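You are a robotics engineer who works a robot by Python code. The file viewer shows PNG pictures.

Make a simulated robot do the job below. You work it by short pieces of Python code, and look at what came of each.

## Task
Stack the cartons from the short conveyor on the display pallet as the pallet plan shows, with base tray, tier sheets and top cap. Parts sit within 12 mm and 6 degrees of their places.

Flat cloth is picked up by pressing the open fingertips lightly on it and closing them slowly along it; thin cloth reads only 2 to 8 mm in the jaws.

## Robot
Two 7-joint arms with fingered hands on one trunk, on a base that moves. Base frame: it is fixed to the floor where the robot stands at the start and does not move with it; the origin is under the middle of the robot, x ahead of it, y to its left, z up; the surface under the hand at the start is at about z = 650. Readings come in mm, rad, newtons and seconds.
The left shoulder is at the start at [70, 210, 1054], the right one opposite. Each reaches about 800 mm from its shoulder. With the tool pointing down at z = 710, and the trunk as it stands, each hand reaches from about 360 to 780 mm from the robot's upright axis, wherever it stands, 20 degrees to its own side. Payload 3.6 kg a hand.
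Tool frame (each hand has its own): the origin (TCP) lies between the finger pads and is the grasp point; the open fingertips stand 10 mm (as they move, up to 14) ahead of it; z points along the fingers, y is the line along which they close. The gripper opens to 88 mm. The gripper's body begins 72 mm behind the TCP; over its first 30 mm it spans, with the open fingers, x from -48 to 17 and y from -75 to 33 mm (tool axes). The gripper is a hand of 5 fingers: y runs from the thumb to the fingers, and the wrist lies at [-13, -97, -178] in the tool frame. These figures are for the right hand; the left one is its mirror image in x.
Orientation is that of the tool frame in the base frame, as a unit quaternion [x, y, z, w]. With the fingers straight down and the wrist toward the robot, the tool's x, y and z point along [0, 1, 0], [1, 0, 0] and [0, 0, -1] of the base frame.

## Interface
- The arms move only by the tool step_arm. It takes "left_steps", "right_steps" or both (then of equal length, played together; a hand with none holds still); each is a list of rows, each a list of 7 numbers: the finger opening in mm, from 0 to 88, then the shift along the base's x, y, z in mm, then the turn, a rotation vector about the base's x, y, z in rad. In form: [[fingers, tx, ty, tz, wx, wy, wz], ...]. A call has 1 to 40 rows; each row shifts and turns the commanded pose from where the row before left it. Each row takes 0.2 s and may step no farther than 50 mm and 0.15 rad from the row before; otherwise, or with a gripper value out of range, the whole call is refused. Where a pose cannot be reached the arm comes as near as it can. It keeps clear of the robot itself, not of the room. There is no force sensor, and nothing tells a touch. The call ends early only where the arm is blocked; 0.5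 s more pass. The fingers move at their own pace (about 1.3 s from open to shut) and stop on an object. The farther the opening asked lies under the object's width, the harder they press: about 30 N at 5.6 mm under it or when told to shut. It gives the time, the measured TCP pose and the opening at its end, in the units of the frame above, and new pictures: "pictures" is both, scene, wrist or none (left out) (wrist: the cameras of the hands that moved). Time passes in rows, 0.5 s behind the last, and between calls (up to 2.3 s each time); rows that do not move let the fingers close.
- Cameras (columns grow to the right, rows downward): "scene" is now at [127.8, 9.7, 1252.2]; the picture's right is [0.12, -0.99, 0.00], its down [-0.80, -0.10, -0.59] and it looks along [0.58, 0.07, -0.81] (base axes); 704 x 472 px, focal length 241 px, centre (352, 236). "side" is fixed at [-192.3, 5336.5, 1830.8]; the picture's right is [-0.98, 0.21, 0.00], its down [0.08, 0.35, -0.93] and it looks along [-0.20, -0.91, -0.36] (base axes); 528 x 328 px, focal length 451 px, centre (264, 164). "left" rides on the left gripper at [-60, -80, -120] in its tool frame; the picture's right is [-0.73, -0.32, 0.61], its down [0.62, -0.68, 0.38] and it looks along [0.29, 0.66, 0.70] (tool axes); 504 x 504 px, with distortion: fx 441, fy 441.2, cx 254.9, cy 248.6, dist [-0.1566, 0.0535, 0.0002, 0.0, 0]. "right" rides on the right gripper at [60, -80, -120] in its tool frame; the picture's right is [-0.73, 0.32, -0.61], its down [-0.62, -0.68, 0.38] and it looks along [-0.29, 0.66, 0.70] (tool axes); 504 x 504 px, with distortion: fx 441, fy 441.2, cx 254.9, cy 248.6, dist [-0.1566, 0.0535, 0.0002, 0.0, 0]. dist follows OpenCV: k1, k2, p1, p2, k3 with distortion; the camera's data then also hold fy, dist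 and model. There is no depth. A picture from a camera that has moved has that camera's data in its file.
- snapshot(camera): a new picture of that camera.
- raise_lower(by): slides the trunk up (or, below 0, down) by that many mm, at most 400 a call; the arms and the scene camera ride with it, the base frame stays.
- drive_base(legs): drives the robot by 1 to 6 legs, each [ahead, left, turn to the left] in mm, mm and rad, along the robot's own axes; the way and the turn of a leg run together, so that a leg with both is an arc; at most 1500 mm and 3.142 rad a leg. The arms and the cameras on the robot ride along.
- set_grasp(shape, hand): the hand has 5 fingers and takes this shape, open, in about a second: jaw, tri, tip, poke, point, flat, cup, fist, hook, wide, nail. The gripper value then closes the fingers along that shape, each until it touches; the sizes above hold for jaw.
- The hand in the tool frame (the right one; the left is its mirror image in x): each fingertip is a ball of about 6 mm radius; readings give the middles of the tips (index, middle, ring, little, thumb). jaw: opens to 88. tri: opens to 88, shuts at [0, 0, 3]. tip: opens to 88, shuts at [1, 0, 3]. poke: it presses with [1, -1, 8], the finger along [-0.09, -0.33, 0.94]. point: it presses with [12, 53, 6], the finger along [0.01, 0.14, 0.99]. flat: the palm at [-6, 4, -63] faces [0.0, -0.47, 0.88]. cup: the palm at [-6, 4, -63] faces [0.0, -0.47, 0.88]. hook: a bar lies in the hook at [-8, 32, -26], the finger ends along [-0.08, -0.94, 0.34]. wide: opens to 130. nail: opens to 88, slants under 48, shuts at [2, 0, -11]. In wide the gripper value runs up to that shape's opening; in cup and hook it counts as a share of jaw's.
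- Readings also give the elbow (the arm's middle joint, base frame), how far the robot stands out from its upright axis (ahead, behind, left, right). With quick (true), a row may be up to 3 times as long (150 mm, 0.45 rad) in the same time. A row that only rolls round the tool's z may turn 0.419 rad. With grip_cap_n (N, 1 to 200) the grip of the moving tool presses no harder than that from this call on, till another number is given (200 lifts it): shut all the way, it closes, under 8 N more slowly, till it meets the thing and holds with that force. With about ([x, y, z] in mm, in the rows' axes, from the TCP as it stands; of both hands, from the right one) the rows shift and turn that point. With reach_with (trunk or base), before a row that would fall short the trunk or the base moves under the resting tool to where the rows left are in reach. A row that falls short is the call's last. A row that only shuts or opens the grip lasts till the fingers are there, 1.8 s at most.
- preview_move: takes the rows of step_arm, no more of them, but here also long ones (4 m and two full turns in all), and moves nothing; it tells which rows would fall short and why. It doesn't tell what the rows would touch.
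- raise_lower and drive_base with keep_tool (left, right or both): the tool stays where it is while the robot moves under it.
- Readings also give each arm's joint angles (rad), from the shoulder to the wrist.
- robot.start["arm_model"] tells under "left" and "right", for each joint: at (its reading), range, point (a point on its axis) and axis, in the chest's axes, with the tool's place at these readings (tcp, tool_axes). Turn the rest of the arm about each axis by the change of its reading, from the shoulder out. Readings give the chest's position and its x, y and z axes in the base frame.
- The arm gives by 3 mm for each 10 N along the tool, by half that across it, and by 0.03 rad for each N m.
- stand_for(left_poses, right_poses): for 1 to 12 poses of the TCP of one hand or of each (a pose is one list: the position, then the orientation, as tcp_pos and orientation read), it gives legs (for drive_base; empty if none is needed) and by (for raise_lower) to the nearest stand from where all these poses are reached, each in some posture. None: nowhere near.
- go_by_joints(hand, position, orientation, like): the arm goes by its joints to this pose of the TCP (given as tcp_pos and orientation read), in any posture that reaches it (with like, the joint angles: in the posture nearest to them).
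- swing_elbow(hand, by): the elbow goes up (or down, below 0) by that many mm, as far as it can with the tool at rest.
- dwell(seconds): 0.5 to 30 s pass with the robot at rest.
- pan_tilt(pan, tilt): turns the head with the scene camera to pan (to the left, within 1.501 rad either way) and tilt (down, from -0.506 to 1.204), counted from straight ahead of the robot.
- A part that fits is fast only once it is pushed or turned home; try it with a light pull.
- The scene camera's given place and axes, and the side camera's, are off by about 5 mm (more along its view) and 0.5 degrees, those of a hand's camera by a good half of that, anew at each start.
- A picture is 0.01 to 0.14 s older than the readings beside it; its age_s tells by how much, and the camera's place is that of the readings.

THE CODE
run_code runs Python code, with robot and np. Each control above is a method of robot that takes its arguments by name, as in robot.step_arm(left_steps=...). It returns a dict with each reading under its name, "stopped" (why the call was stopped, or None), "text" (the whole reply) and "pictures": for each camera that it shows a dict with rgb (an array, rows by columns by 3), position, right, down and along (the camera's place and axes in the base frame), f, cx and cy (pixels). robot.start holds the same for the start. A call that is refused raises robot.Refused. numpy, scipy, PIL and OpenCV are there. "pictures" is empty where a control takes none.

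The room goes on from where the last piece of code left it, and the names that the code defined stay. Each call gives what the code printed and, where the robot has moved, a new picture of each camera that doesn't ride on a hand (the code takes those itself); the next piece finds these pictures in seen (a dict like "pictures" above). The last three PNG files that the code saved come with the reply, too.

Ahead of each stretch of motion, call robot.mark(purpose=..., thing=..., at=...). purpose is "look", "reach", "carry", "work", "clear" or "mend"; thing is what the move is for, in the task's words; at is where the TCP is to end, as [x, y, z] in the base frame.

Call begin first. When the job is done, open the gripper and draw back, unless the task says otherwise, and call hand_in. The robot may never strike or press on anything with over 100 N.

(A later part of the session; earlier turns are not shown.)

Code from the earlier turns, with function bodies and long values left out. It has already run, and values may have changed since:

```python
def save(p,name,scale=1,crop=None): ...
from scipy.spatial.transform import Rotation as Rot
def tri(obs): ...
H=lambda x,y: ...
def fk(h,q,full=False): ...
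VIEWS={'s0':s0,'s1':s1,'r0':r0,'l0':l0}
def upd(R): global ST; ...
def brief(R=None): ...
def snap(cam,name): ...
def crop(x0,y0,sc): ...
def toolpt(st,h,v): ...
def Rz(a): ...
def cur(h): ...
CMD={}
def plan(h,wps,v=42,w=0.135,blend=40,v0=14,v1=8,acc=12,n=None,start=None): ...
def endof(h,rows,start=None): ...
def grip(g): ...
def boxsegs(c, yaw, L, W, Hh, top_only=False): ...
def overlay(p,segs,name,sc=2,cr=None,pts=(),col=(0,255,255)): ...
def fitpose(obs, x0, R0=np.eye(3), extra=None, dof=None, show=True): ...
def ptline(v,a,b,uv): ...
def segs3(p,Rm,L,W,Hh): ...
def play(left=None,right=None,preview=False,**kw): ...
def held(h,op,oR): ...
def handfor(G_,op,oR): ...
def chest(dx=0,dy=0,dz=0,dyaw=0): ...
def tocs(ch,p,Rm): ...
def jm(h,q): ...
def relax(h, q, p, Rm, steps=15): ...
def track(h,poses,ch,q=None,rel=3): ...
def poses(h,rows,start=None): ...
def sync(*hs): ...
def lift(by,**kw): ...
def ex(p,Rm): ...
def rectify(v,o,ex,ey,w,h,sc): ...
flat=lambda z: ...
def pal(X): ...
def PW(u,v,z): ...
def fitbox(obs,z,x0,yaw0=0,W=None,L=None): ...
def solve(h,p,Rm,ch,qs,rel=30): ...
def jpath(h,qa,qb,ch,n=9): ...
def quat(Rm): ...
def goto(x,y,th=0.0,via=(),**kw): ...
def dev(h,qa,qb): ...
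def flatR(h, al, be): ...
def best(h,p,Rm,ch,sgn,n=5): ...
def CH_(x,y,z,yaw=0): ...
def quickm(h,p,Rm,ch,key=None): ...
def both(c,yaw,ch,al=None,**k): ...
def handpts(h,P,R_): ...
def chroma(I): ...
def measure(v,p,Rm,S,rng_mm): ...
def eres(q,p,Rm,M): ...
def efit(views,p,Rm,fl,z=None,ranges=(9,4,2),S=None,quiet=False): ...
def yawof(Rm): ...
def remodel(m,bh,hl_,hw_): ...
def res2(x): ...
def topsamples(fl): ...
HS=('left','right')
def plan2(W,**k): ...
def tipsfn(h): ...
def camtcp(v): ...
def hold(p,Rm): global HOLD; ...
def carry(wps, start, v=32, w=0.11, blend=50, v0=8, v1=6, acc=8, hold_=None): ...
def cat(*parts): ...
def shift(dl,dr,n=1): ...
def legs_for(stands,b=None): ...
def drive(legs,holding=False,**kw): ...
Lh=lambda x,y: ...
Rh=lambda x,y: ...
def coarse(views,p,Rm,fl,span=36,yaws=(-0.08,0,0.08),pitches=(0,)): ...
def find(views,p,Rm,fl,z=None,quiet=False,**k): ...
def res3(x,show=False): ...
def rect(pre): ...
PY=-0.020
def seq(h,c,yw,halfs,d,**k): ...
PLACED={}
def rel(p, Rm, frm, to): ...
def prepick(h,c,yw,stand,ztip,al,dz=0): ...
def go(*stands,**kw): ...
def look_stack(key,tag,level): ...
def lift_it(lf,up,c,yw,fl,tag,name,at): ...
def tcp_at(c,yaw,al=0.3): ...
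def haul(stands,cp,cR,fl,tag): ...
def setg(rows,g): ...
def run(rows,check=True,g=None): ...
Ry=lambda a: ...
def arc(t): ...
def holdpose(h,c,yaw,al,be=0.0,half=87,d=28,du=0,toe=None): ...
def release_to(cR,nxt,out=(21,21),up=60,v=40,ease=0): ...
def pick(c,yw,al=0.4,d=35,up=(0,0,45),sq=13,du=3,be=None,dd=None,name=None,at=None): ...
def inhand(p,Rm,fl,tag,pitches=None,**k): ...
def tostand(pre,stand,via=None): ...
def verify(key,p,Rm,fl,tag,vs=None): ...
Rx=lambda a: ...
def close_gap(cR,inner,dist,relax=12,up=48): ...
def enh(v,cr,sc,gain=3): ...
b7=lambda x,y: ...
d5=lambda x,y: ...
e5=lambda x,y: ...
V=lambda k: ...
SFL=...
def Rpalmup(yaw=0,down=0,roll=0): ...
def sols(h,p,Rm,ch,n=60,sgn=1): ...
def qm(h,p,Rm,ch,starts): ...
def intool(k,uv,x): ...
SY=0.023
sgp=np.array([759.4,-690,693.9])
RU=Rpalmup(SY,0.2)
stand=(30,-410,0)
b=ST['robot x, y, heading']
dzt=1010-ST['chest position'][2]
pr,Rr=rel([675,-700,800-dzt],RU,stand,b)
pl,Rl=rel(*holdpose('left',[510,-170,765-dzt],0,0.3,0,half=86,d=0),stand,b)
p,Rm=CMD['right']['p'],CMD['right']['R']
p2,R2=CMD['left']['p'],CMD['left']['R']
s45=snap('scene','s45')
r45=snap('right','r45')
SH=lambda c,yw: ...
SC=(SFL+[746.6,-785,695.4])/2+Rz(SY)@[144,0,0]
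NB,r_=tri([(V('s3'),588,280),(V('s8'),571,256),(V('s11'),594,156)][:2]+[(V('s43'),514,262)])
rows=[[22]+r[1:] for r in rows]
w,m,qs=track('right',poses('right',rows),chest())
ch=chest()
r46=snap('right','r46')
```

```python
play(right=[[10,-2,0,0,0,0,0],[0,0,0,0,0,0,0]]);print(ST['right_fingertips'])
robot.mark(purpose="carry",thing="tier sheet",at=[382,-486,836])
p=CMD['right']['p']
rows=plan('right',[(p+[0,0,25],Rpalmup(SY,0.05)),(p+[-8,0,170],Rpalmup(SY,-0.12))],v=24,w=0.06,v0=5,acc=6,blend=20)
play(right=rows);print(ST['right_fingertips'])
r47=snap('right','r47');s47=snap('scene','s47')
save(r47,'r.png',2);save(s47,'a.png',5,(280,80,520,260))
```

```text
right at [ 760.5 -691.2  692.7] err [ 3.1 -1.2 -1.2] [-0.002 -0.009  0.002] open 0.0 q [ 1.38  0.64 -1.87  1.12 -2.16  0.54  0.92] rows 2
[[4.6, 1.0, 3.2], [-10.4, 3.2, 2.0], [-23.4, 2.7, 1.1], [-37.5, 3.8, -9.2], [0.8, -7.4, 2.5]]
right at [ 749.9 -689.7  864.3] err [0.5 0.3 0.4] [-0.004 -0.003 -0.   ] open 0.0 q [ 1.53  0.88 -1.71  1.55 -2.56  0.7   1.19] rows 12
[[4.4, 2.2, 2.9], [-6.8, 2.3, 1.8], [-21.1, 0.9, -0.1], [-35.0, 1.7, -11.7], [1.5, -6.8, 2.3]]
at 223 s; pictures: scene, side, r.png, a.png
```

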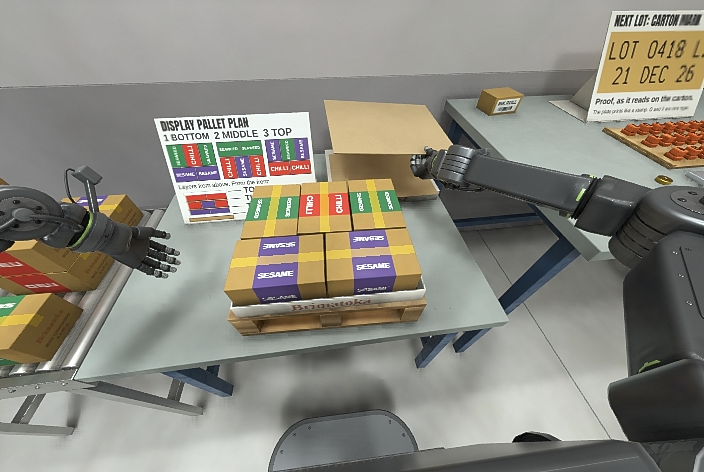

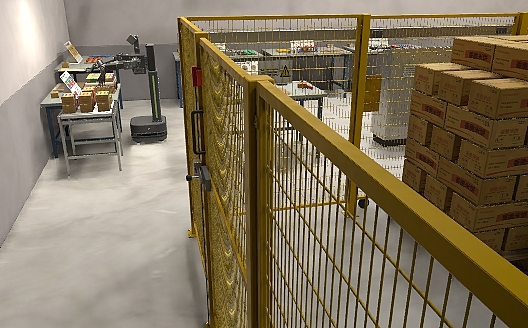

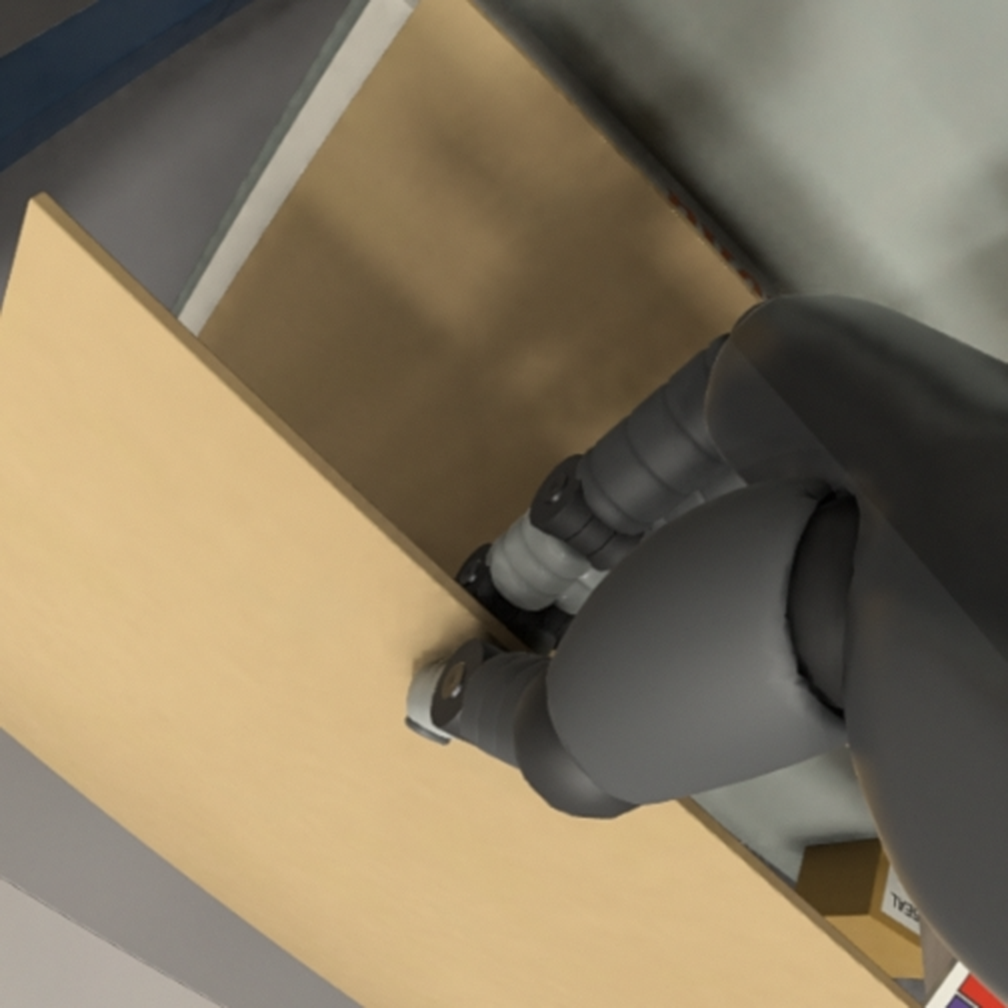

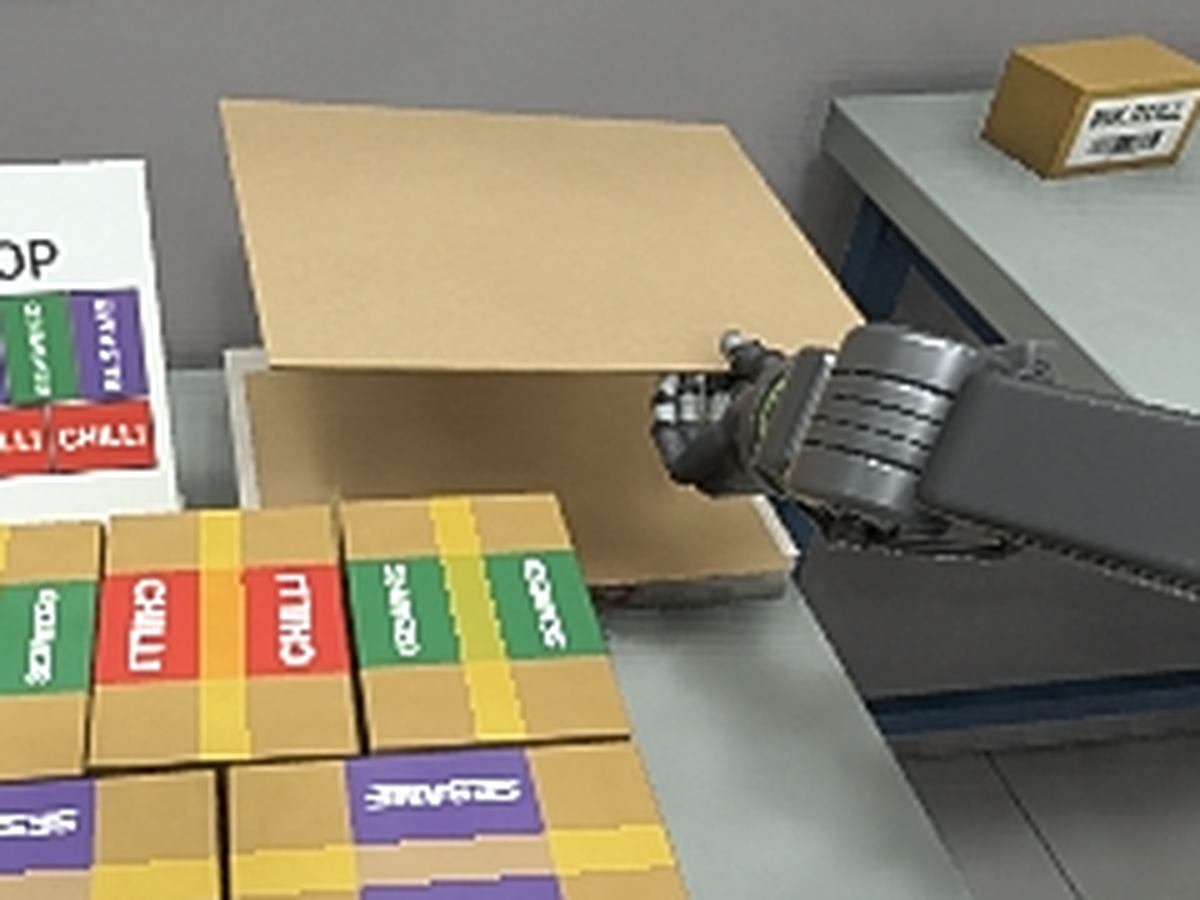

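```python
brief()
a=snap('scene','s48');b=snap('right','r48');c_=snap('left','l48');d_=snap('side','d48')
```

```text
left [ 502.7 -134.3  834.4] [ 0.073  0.847 -0.509  0.132] open 0.0 q [ 2.06  1.42 -2.15  1.98 -1.28  0.99 -1.18] elb [ 176.  101. 1028.]
right [ 749.9 -689.7  864.3] [-0.475  0.462 -0.525  0.535] open 0.0 q [ 1.53  0.88 -1.71  1.55 -2.56  0.7   1.19] elb [ 319. -838.  994.]
base [32.0, -408.4, -0.003] chest [34.9, -407.8, 1006.4] t 223.3 stopped None
at 223 s; pictures: none, as the robot has not moved
```

```python
save(V('s48'),'a.png',2)
save(V('r48'),'b.png',2)
save(V('l48'),'c.png',2)
print(SC,SY,sgp)
```

```text
[ 886.589 -607.667  695.405] 0.023 [ 759.4 -690.   693.9]
at 223 s; pictures: a.png, b.png, c.png
```

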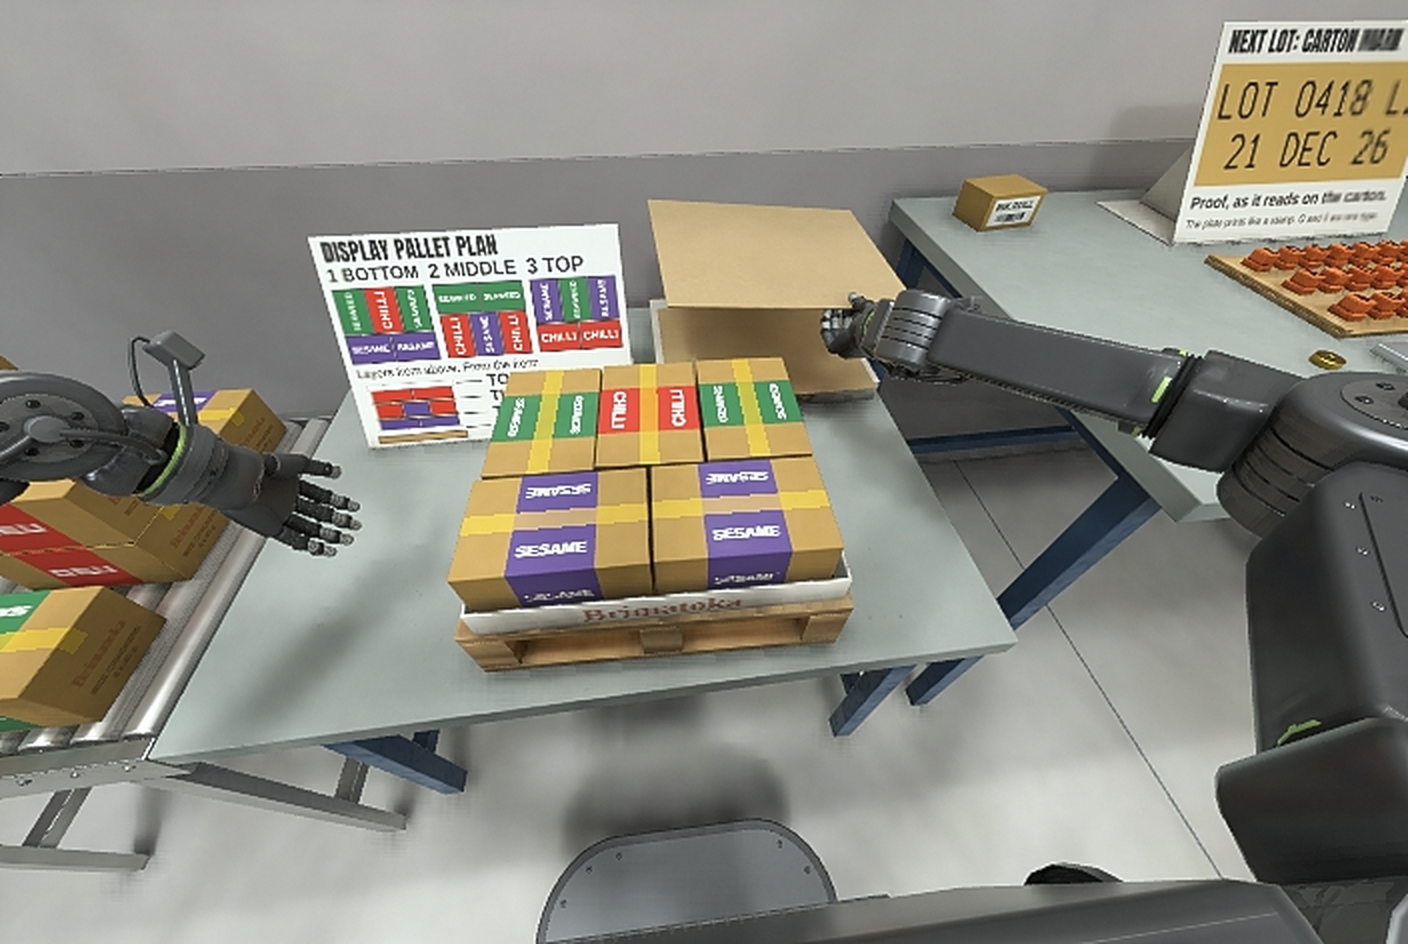

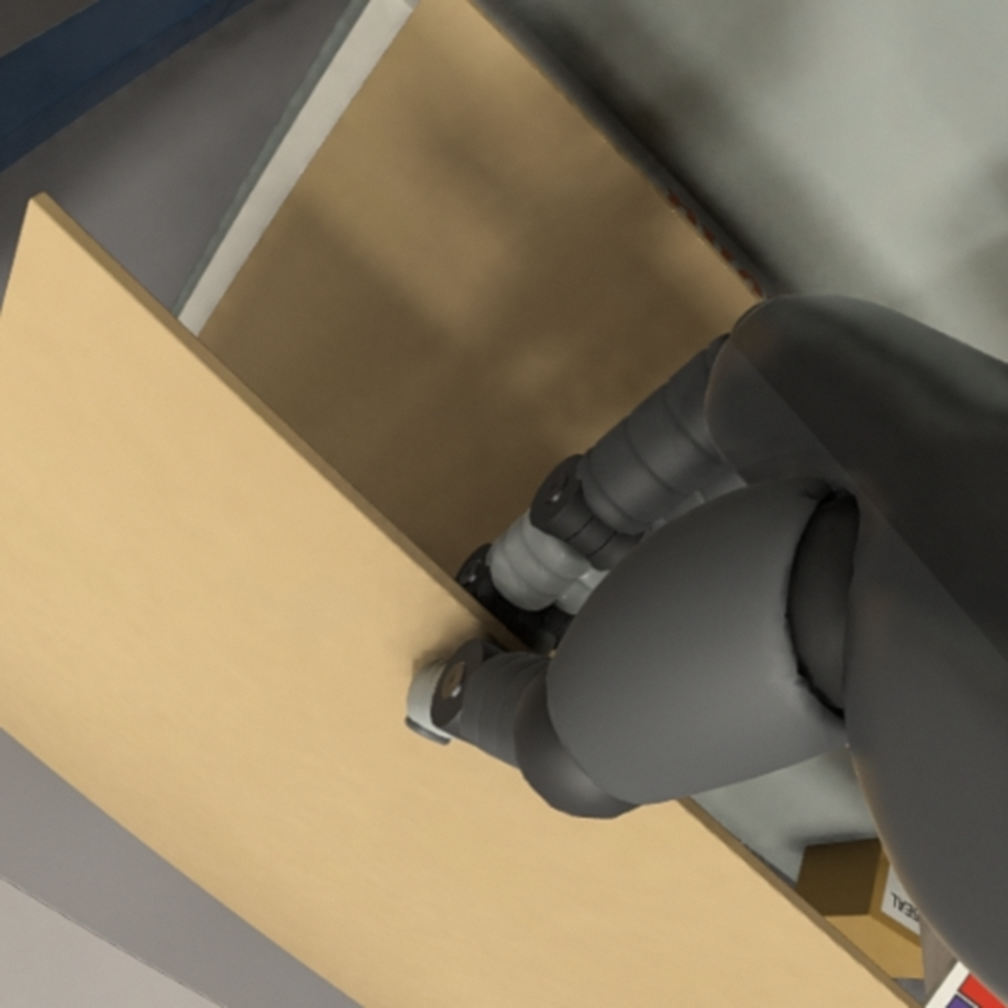

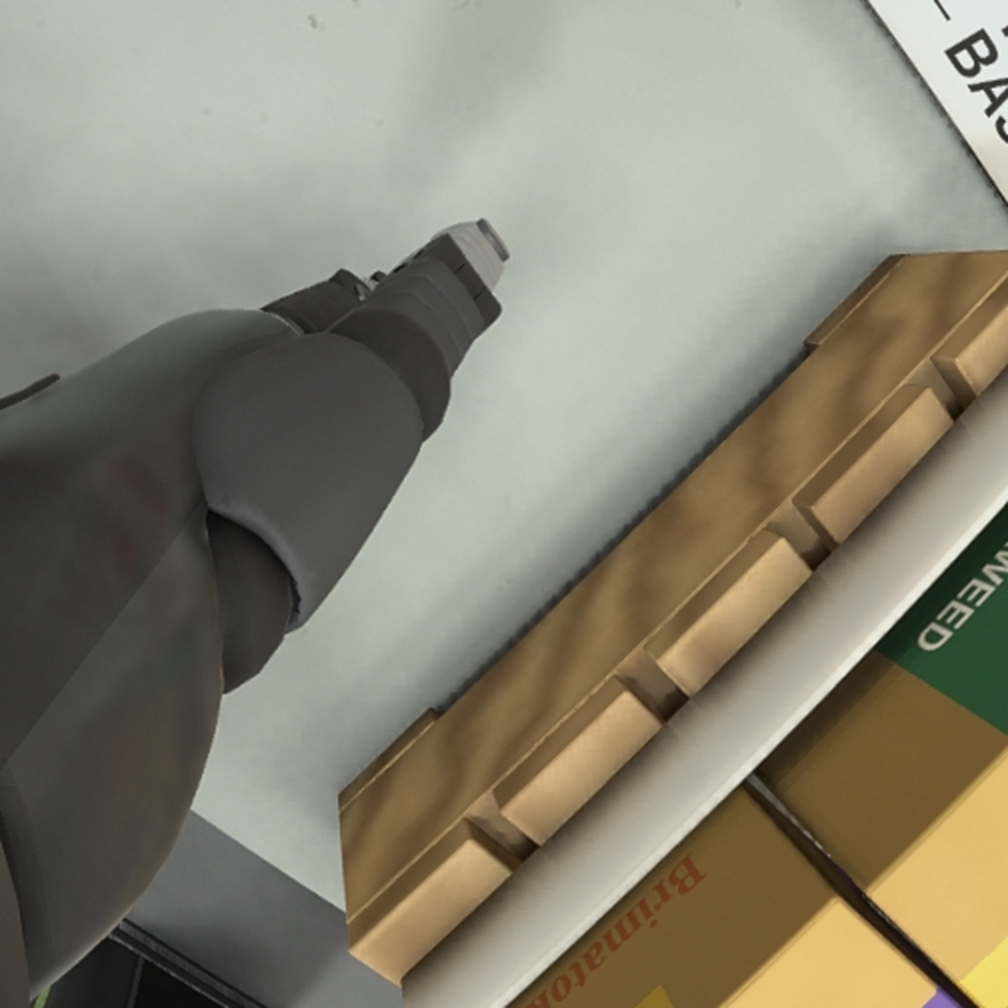

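```python
s,r=VIEWS['s48'],VIEWS['r48']
cr=crop(280,80,5)
obs=[(s,(144,174,0),np.array(cr(219,99))),(s,(144,-174,0),np.array(cr(726,125))),(s,(-144,174,0),np.array(cr(270,366))),(r,(-144,-174,0),np.array(H(31,200)))]
def ex(p,Rm):
    o=[]
    for uv in (H(0,727),H(360,1003)): o.append(ptline(r,p+Rm@[144,-174,0],p+Rm@[144,174,0],np.array(uv))/0.8)
    for uv in (H(680,803),H(890,1005),H(300,463)): o.append(ptline(r,p+Rm@[-144,-174,0],p+Rm@[-144,174,0],np.array(uv))/0.8)
    o.append(ptline(r,p+Rm@[-144,-174,0],p+Rm@[144,-174,0],np.array(H(0,315)))/0.8)
    return o
sp,sR=fitpose(obs,[877,-610,885],Rz(0.023),extra=ex)
print(sp.round(1),Rot.from_matrix(sR).as_euler('ZYX').round(3))
for m in [(-144,-174,0),(-144,174,0),(144,174,0),(144,-174,0)]: print(m,(sp+sR@np.array(m)).round())
G=held('right',sp,sR);print(G[0].round(1),G[1].round(3))
overlay(s,segs3(sp,sR,348,288,3),'a.png',5,(280,80,500,220))
overlay(r,segs3(sp,sR,348,288,3),'b.png',2)
print(ST['right_fingertips'])
print(ST['text'])
```

```text
res [ 0.  -0.1  0.6 -0.2 -0.  -0.8 -1.3  0.5 -0.6  0.4  1.9 -5.5 -1.8 -0.5]
[ 871.  -605.2  886.5] [ 0.052 -0.069  0.097]
(-144, -174, 0) [ 738. -786.  860.]
(-144, 174, 0) [ 717. -440.  893.]
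(144, 174, 0) [1004. -425.  913.]
(144, -174, 0) [1025. -771.  880.]
[-126.6  -79.    -5.9] [[-0.029  0.054  0.998]
 [-0.994 -0.104 -0.023]
 [ 0.103 -0.993  0.056]]
[[4.4, 2.2, 2.9], [-6.8, 2.3, 1.8], [-21.1, 0.9, -0.1], [-35.0, 1.7, -11.7], [1.5, -6.8, 2.3]]
time: 223.3
left_tcp_pos: [502.7, -134.3, 834.4]
left_orientation: [0.073, 0.847, -0.509, 0.132]
left_opening: 0.0
left_shape: flat
left_fingertips: [[-9.8, 80.9, -19.8], [8.7, 90.1, -17.2], [27.9, 82.3, -20.2], [46.5, 63.2, -29.6], [-34.0, 46.7, -40.7]]
left_joint angles: [2.061, 1.415, -2.152, 1.976, -1.278, 0.986, -1.18]
left_elbow: [175.5, 100.6, 1028.2]
right_tcp_pos: [749.9, -689.7, 864.3]
right_orientation: [-0.475, 0.462, -0.525, 0.535]
right_opening: 0.0
right_shape: jaw
right_fingertips: [[4.4, 2.2, 2.9], [-6.8, 2.3, 1.8], [-21.1, 0.9, -0.1], [-35.0, 1.7, -11.7], [1.5, -6.8, 2.3]]
right_joint angles: [1.527, 0.878, -1.714, 1.548, -2.555, 0.698, 1.19]
right_elbow: [319.0, -838.3, 994.0]
right joints allow a turn about the tool's z of: [0.698, -1.396]
trunk travel left (down, up): [-545.0, 395.0]
robot x, y, heading: [32.0, -408.4, -0.003]
stands out: [733.0, 267.0, 577.0, 497.0]
chest position: [34.9, -407.8, 1006.4]
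chest axes: [[1.0, -0.0036, -0.0028], [0.0036, 1.0, -0.0004], [0.0028, 0.0004, 1.0]]
head pan, tilt: [-0.099, 0.85]
at 223 s; pictures: a.png, b.png
```

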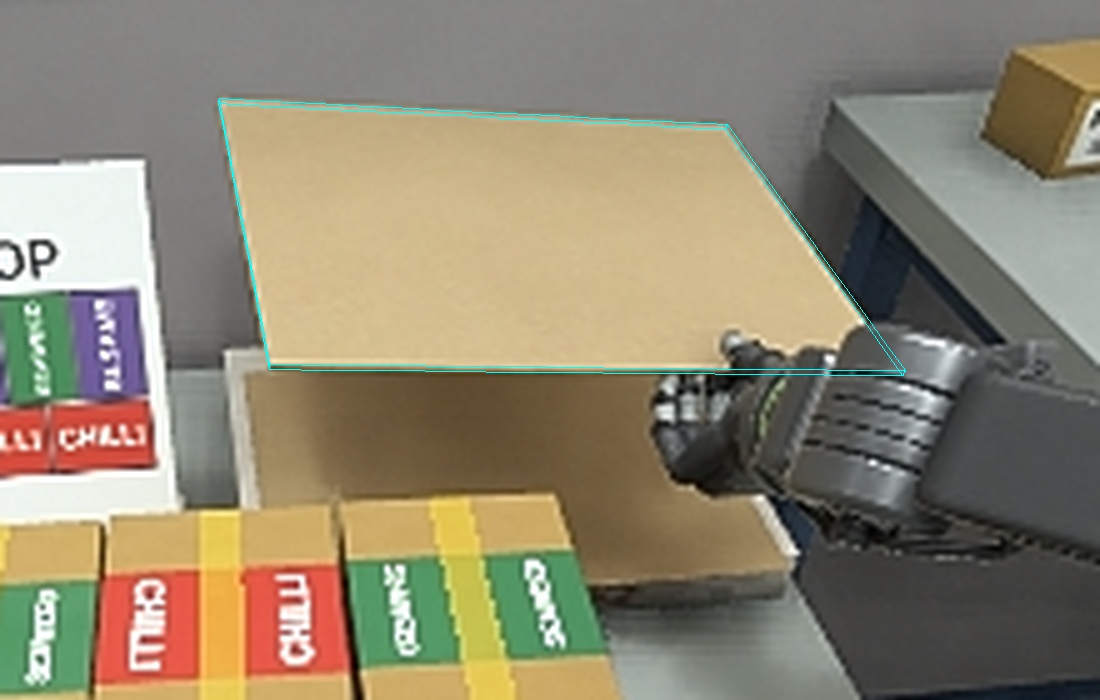

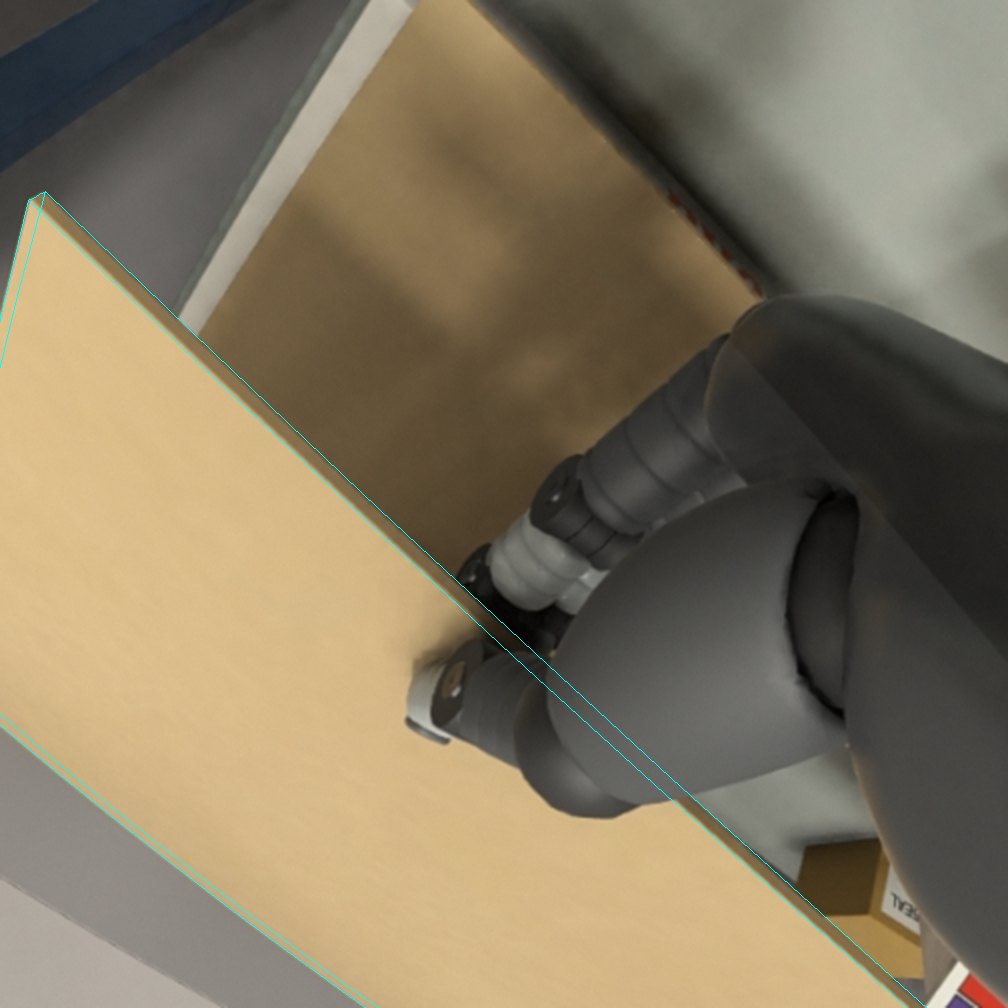

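```python
GS=G
pA=handfor(GS,[771,-605,928],Rz(PY))
rowsA=plan('right',[pA],v=30,w=0.06,v0=8,v1=6,acc=8)
print(len(rowsA),track('right',poses('right',rowsA),chest())[:2])
qA=track('right',poses('right',rowsA),chest())[2][-1];print(qA.round(2))
for stand in [(-230,-211,0),(-260,-211,0),(-230,-260,0)]:
    ch=CH_(stand[0]+3,stand[1],1006,0)
    tgt=handfor(GS,PW(-31,0,836.5),Rz(PY))
    st=dict(p=pA[0]+[stand[0]-32,stand[1]+408,0],R=pA[1],g=0)
    Rp=Rpalmup(PY,0)
    rows=plan('right',[tgt,(tgt[0]+[-35,0,0],),(PW(-195,-5,850),Rp),(PW(-150,-5,850),Rp)],start=st)
    t=track('right',poses('right',rows,st),ch,qA);print(stand,t[:2],t[2][-1].round(2))
print(tgt[0])
play(right=rowsA,preview=True)
```

```text
8 (np.float64(0.0), np.float64(0.28))
[ 1.72  1.07 -1.75  2.05 -2.48  1.13  1.23]
(-230, -211, 0) (np.float64(0.0), np.float64(0.1)) [ 1.69  0.85 -1.92  1.98 -2.57  1.07  1.53]
(-260, -211, 0) (np.float64(0.0), np.float64(0.14)) [ 1.65  0.8  -1.87  1.85 -2.54  1.02  1.46]
(-230, -260, 0) (np.float64(0.0), np.float64(0.12)) [ 1.83  0.65 -2.09  1.95 -2.53  1.08  1.73]
[ 380.578 -484.181  830.609]
['every row is in reach']
at 223 s; pictures: scene, side
```

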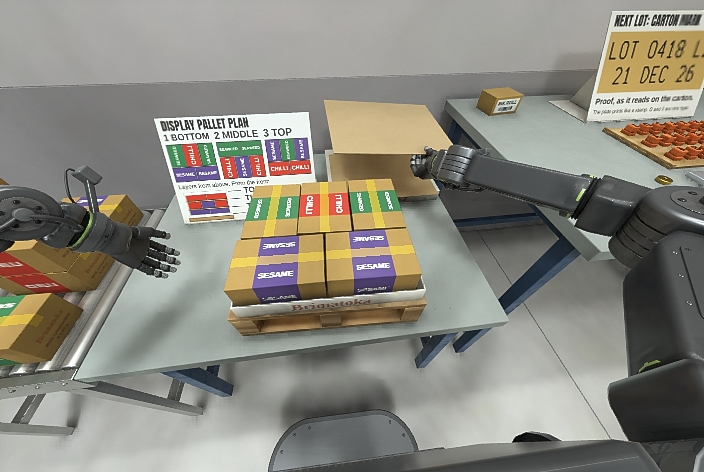

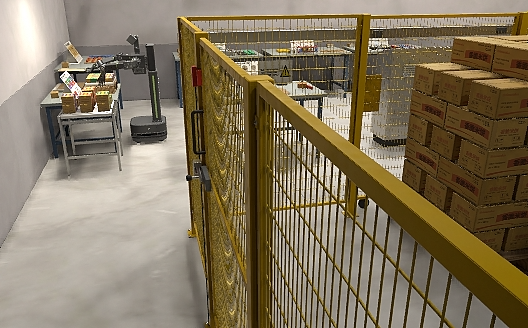

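```python
robot.mark(purpose="carry",thing="tier sheet",at=[381,-484,831])
play(right=rowsA)
go((-250,-215,0),holding=True)
sync()
s,r=snap('scene','s49'),snap('right','r49')
p,Rm=cur('right');sR=Rm@GS[1].T;sp=p-sR@GS[0]
print(sp.round(1),pal(sp).round(1),Rot.from_matrix(sR).as_euler('ZYX').round(3))
overlay(s,segs3(sp,sR,348,288,3),'a.png',4,(280,80,560,280))
overlay(r,segs3(sp,sR,348,288,3),'b.png',2)
```

```text
right at [ 644.4 -684.2  921.6] err [ 1.5 -2.7 -0.5] [ 0.004 -0.     0.   ] open 0.0 q [ 1.66  1.07 -1.68  2.04 -2.49  1.13  1.21] rows 8
clearance 242
base [-252.5, -214.5, 0.004] t 228.2
[ 490.4 -412.8  928.9] [-49.2  -5.5 187.9] [-0.016  0.002  0.002]
at 228 s; pictures: scene, side, a.png, b.png
```

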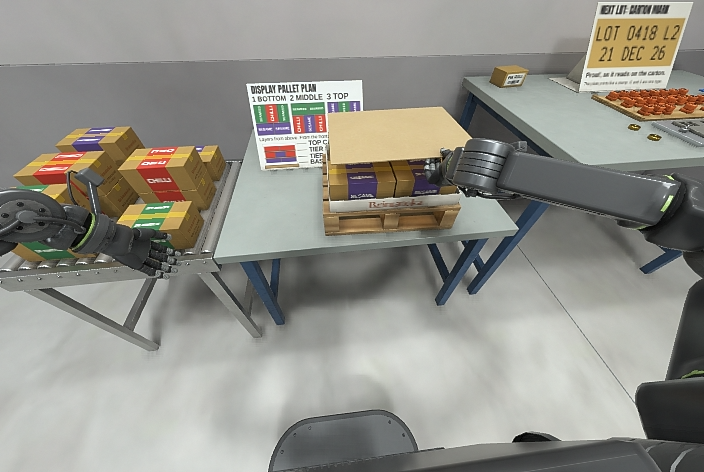

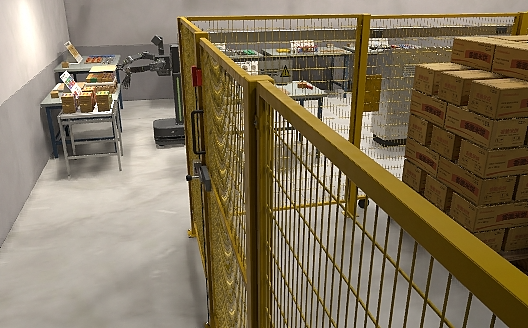

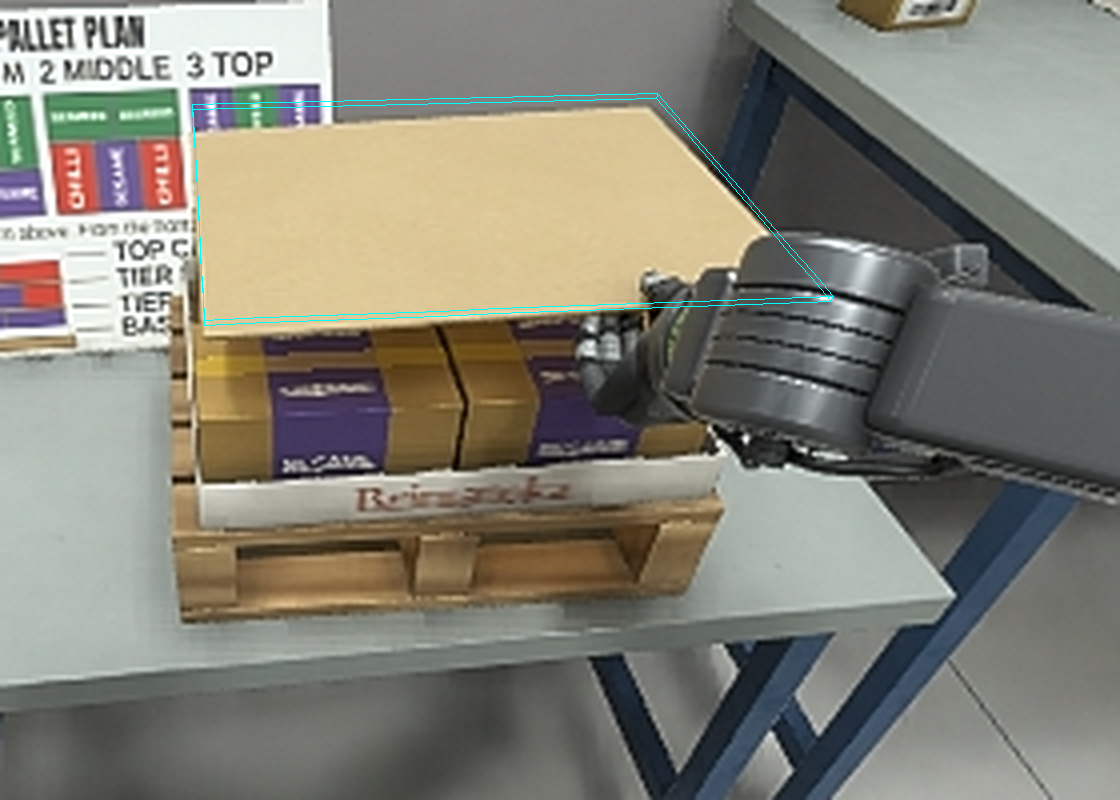

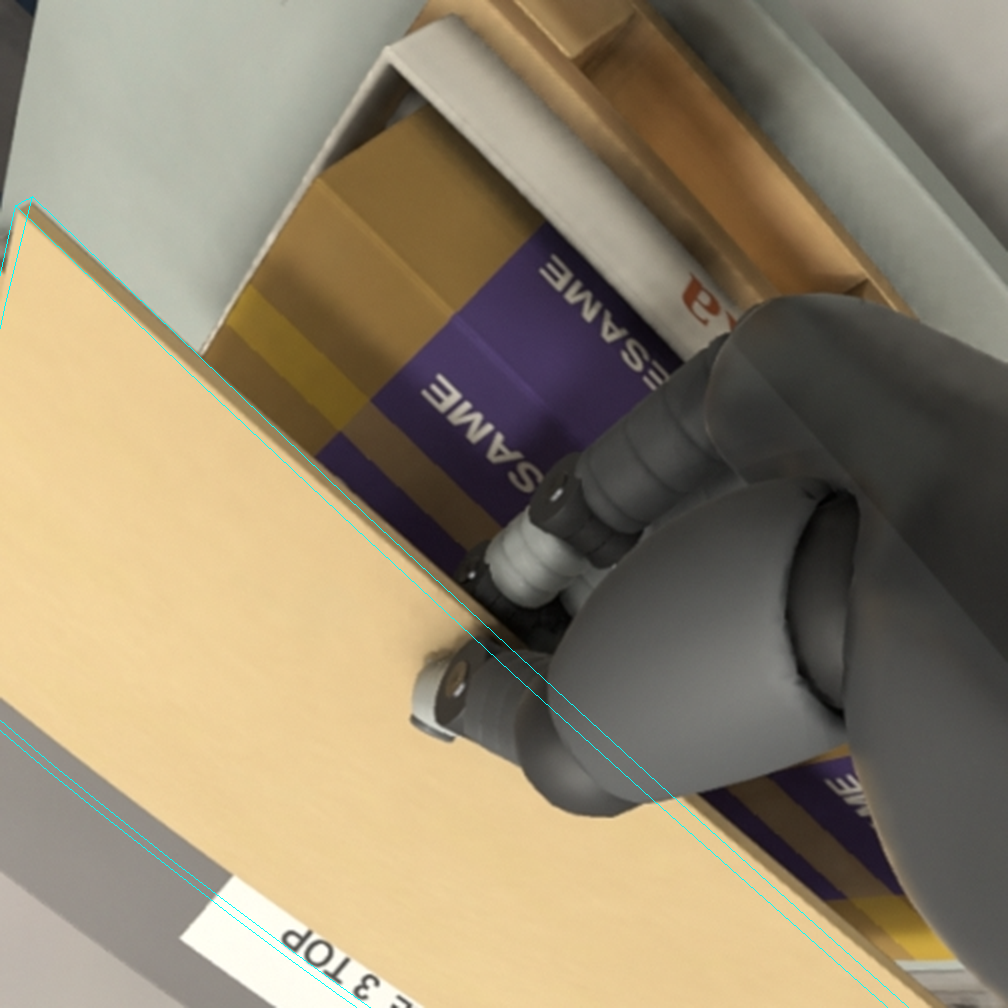

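```python
s,r=VIEWS['s49'],VIEWS['r49']
cr=crop(280,80,4)
def fitsheet(s,r,cs,fr,far,front,x0,R0,side=()):
    obs=[(s,m,np.array(uv)) for m,uv in cs]+([(r,(-144,-174,0),np.array(fr))] if fr is not None else [])
    def ex(p,Rm):
        o=[]
        for uv in far: o.append(ptline(r,p+Rm@[144,-174,0],p+Rm@[144,174,0],np.array(uv))/0.8)
        for uv in front: o.append(ptline(r,p+Rm@[-144,-174,0],p+Rm@[-144,174,0],np.array(uv))/0.8)
        for uv in side: o.append(ptline(r,p+Rm@[-144,-174,0],p+Rm@[144,-174,0],np.array(uv))/0.8)
        return o
    sp,sR=fitpose(obs,x0,R0,extra=ex)
    print(sp.round(1),pal(sp).round(1),Rot.from_matrix(sR).as_euler('ZYX').round(3))
    for m in [(-144,-174,0),(-144,174,0),(144,174,0),(144,-174,0)]: print(m,(sp+sR@np.array(m)).round())
    return sp,sR
sp,sR=fitsheet(s,r,[((144,174,0),cr(194,132)),((144,-174,0),cr(651,107)),((-144,174,0),cr(204,333))],H(19,212),[H(0,698),H(232,877),H(415,1005)],[H(680,803),H(200,367),H(400,540)],sp,sR)
GS=held('right',sp,sR);print(GS[0].round(1),GS[1].round(3))
overlay(s,segs3(sp,sR,348,288,3)+boxsegs(PW(0,0,741),PY,400,317,5,True),'a.png',4,(280,80,560,280))
sg=segs3(sp,sR,348,288,3)
for k in PLACED: sg+=segs3(PLACED[k][0],PLACED[k][1],172,113,85) if 'F' in k else []
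print(list(PLACED))
overlay(r,sg,'b.png',2)
```

```text
res [-0.7 -1.1  1.1 -0.   0.1  1.1  1.2 -1.2 -0.4 -0.4  0.2 -1.   3.8  7.3]
[ 490.3 -411.9  920.1] [-49.3  -4.6 179.1] [-0.015  0.033 -0.021]
(-144, -174, 0) [ 344. -584.  929.]
(-144, 174, 0) [ 349. -236.  921.]
(144, 174, 0) [ 637. -240.  912.]
(144, -174, 0) [ 632. -588.  919.]
[-126.5  -79.7   -2.9] [[-0.033  0.084  0.996]
 [-0.996 -0.081 -0.026]
 [ 0.078 -0.993  0.087]]
['L1R', 'L1M', 'L1L', 'L1FL', 'L1FR']
at 228 s; pictures: a.png, b.png
```

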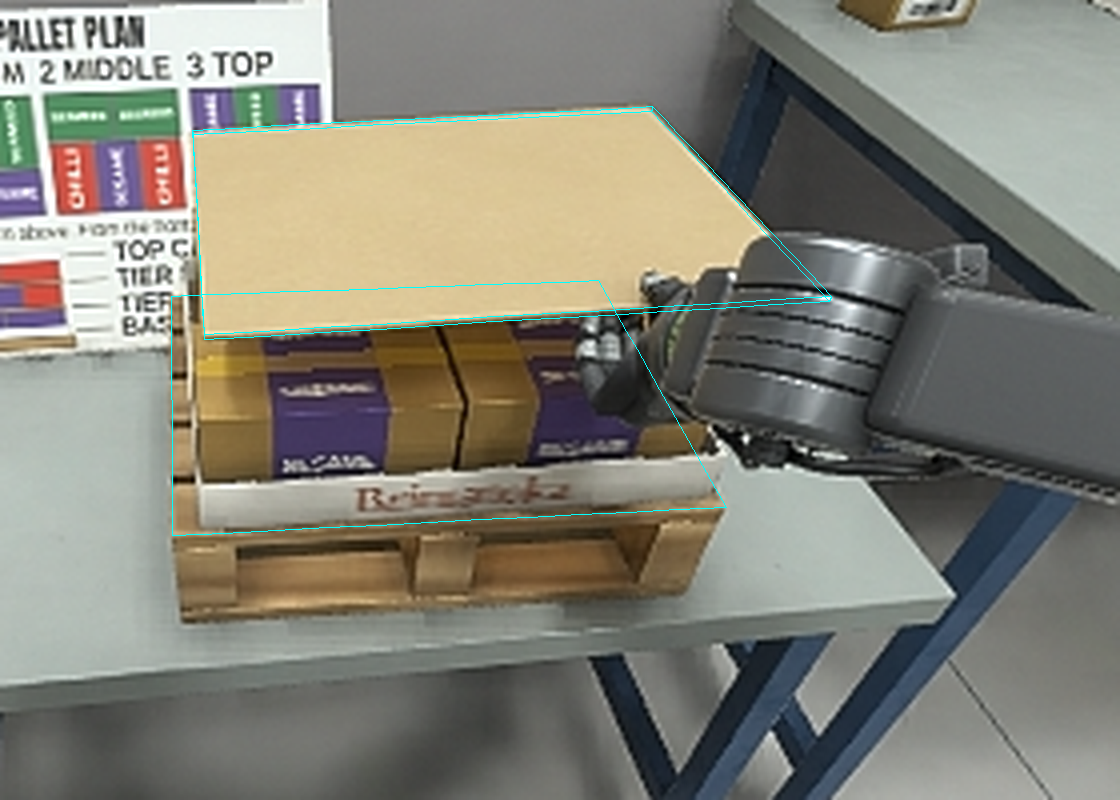

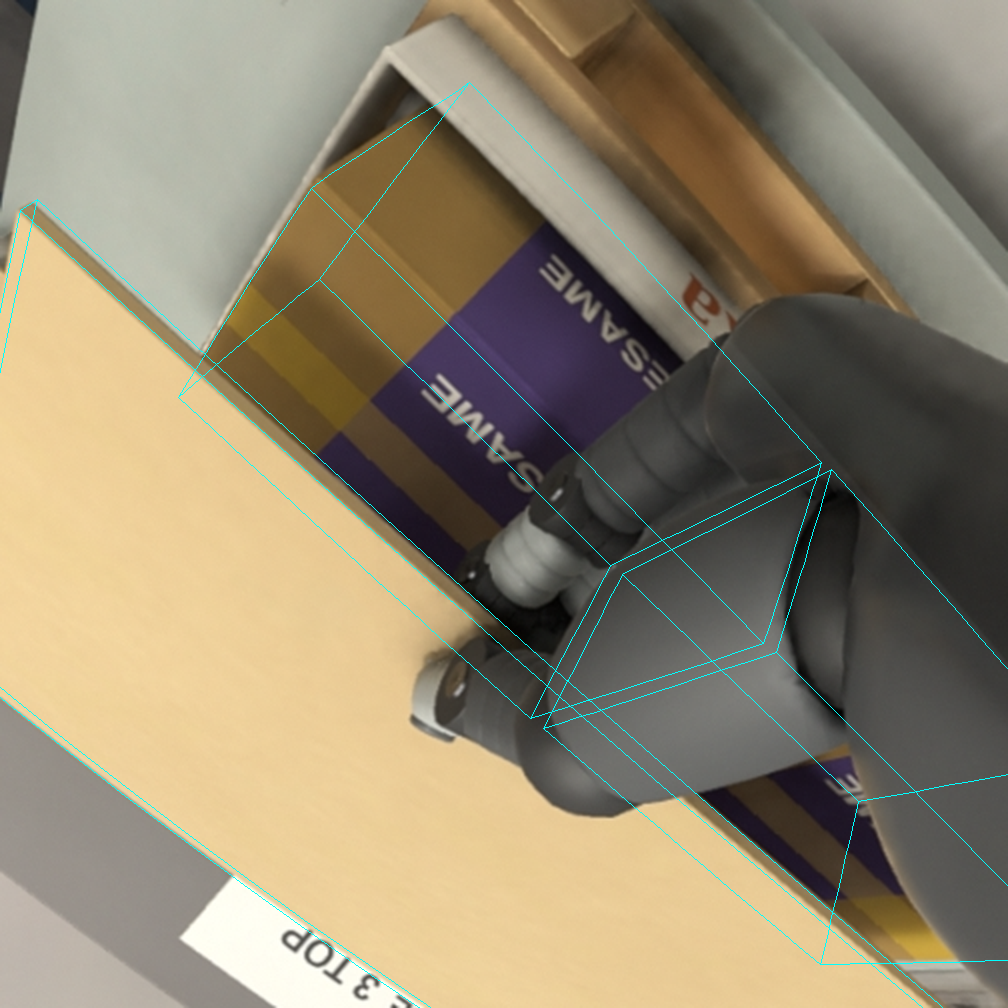

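```python
tgt=handfor(GS,PW(-32,0,837),Rz(PY));print(tgt[0])
mid=handfor(GS,PW(-36,0,868),Rz(PY))
play(right=plan('right',[mid,tgt],v=26,w=0.06,v0=10,v1=5,acc=8,blend=20))
s,r=snap('scene','s50'),snap('right','r50')
p,Rm=cur('right');sR=Rm@GS[1].T;sp=p-sR@GS[0]
print(sp.round(1),pal(sp).round(1),Rot.from_matrix(sR).as_euler('ZYX').round(3))
overlay(s,segs3(sp,sR,348,288,3),'a.png',4,(280,80,560,280))
overlay(r,segs3(sp,sR,348,288,3),'b.png',2)
```

```text
[ 379.596 -484.835  834.119]
right at [ 381.9 -486.5  836.5] err [ 2.3 -1.7  2.4] [ 0.    -0.003  0.006] open 0.0 q [ 1.48  1.   -1.76  1.93 -2.77  1.01  1.4 ] rows 6
[ 509.6 -408.6  839.8] [-30.1  -0.9  98.8] [-0.014 -0.003  0.   ]
at 230 s; pictures: scene, side, a.png, b.png
```

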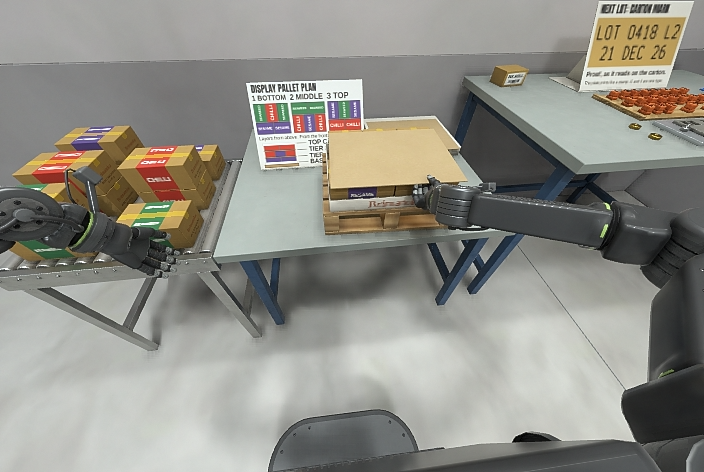

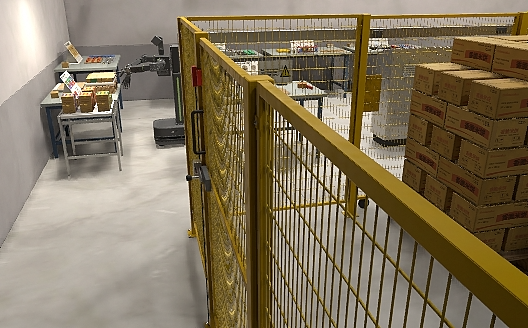

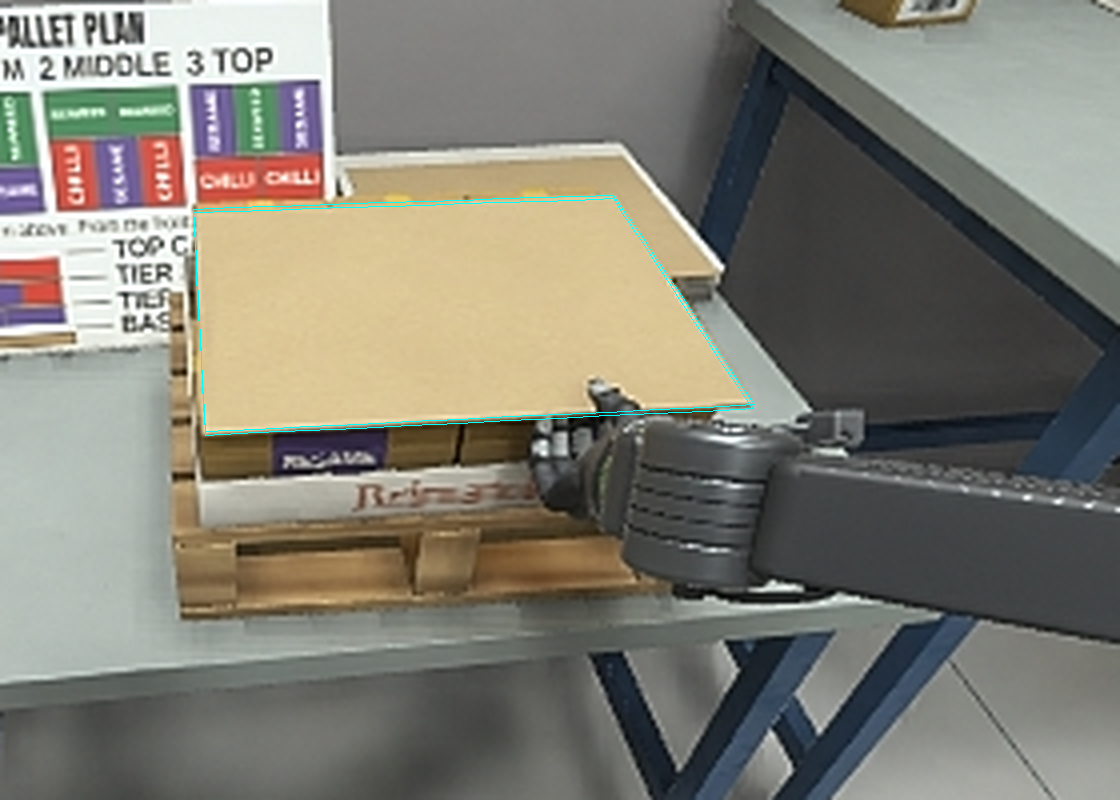

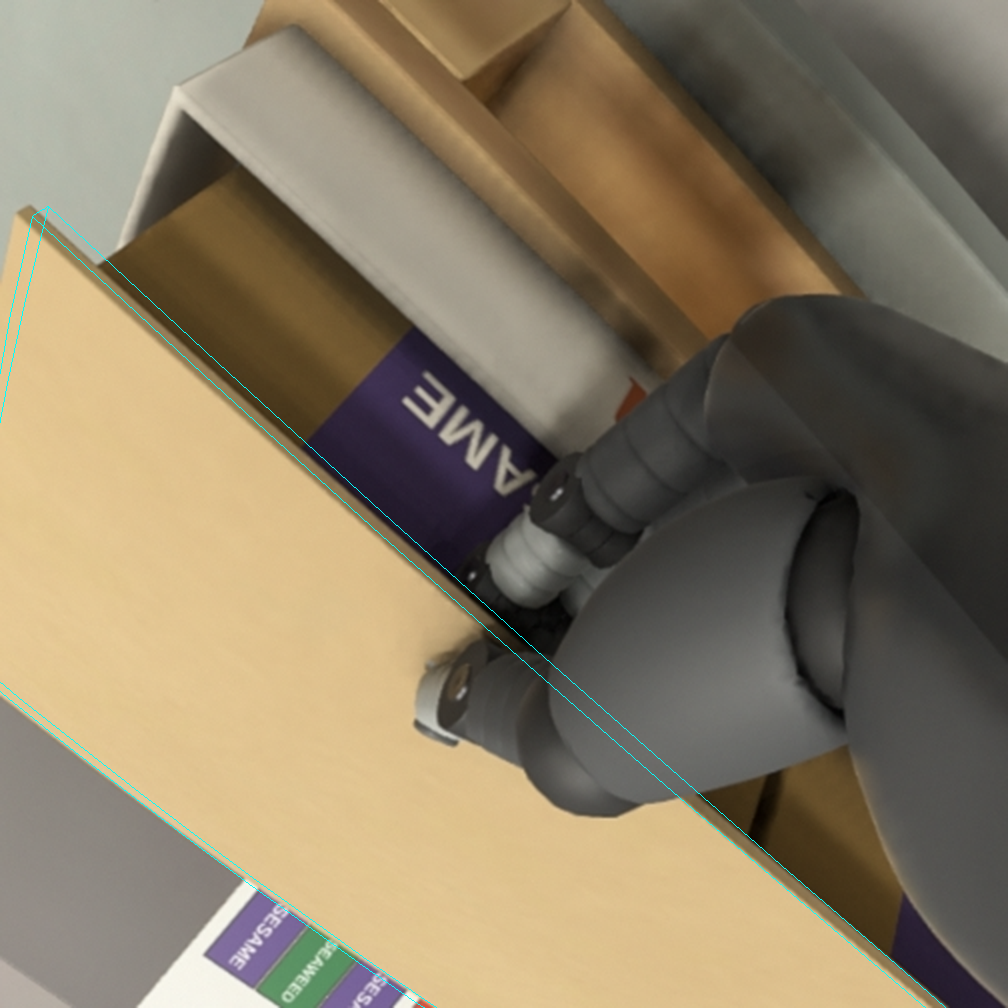

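```python
ex_=Rz(PY)@[1,0,0]
p0,R0=CMD['right']['p'].copy(),CMD['right']['R'].copy()
robot.mark(purpose="clear",thing="tier sheet",at=[float(x) for x in PW(-197,-2,848)])
Rp=Rpalmup(PY,0)
r1=[[22,0,0,-1,0,0,0],[22,0,0,-1,0,0,0]]
r2=plan('right',[(p0-36*ex_+[0,0,-2],R0,22),(PW(-197,-2,848),Rp,22)],start=endof('right',r1),v=26,v0=10,v1=8,blend=10)
play(right=r1+r2)
s,r=snap('scene','s51'),snap('right','r51')
P,Rh_=camtcp(r);print([pal(P+Rh_@t).round(1)+[0,0,741] for t in ST['right_fingertips']])
sp,sR=PW(-31,-1,836),Rz(-0.014)
overlay(s,segs3(sp,sR,348,288,3),'a.png',4,(280,80,560,280))
overlay(r,segs3(sp,sR,348,288,3),'b.png',2)
```

```text
right at [ 344.1 -407.2  848.8] err [ 1.4 -0.8  0.8] [-0.004  0.     0.   ] open 21.0 q [ 1.47  0.89 -1.67  2.07 -2.64  1.21  1.46] rows 8
[array([-193.4,   -6.4,  830.8]), array([-193.6,    7.7,  832.9]), array([-196.6,   22.7,  830.6]), array([-207.6,   35.2,  829.1]), array([-193. ,   -1.4,  866.1])]
at 232 s; pictures: scene, side, a.png, b.png
```

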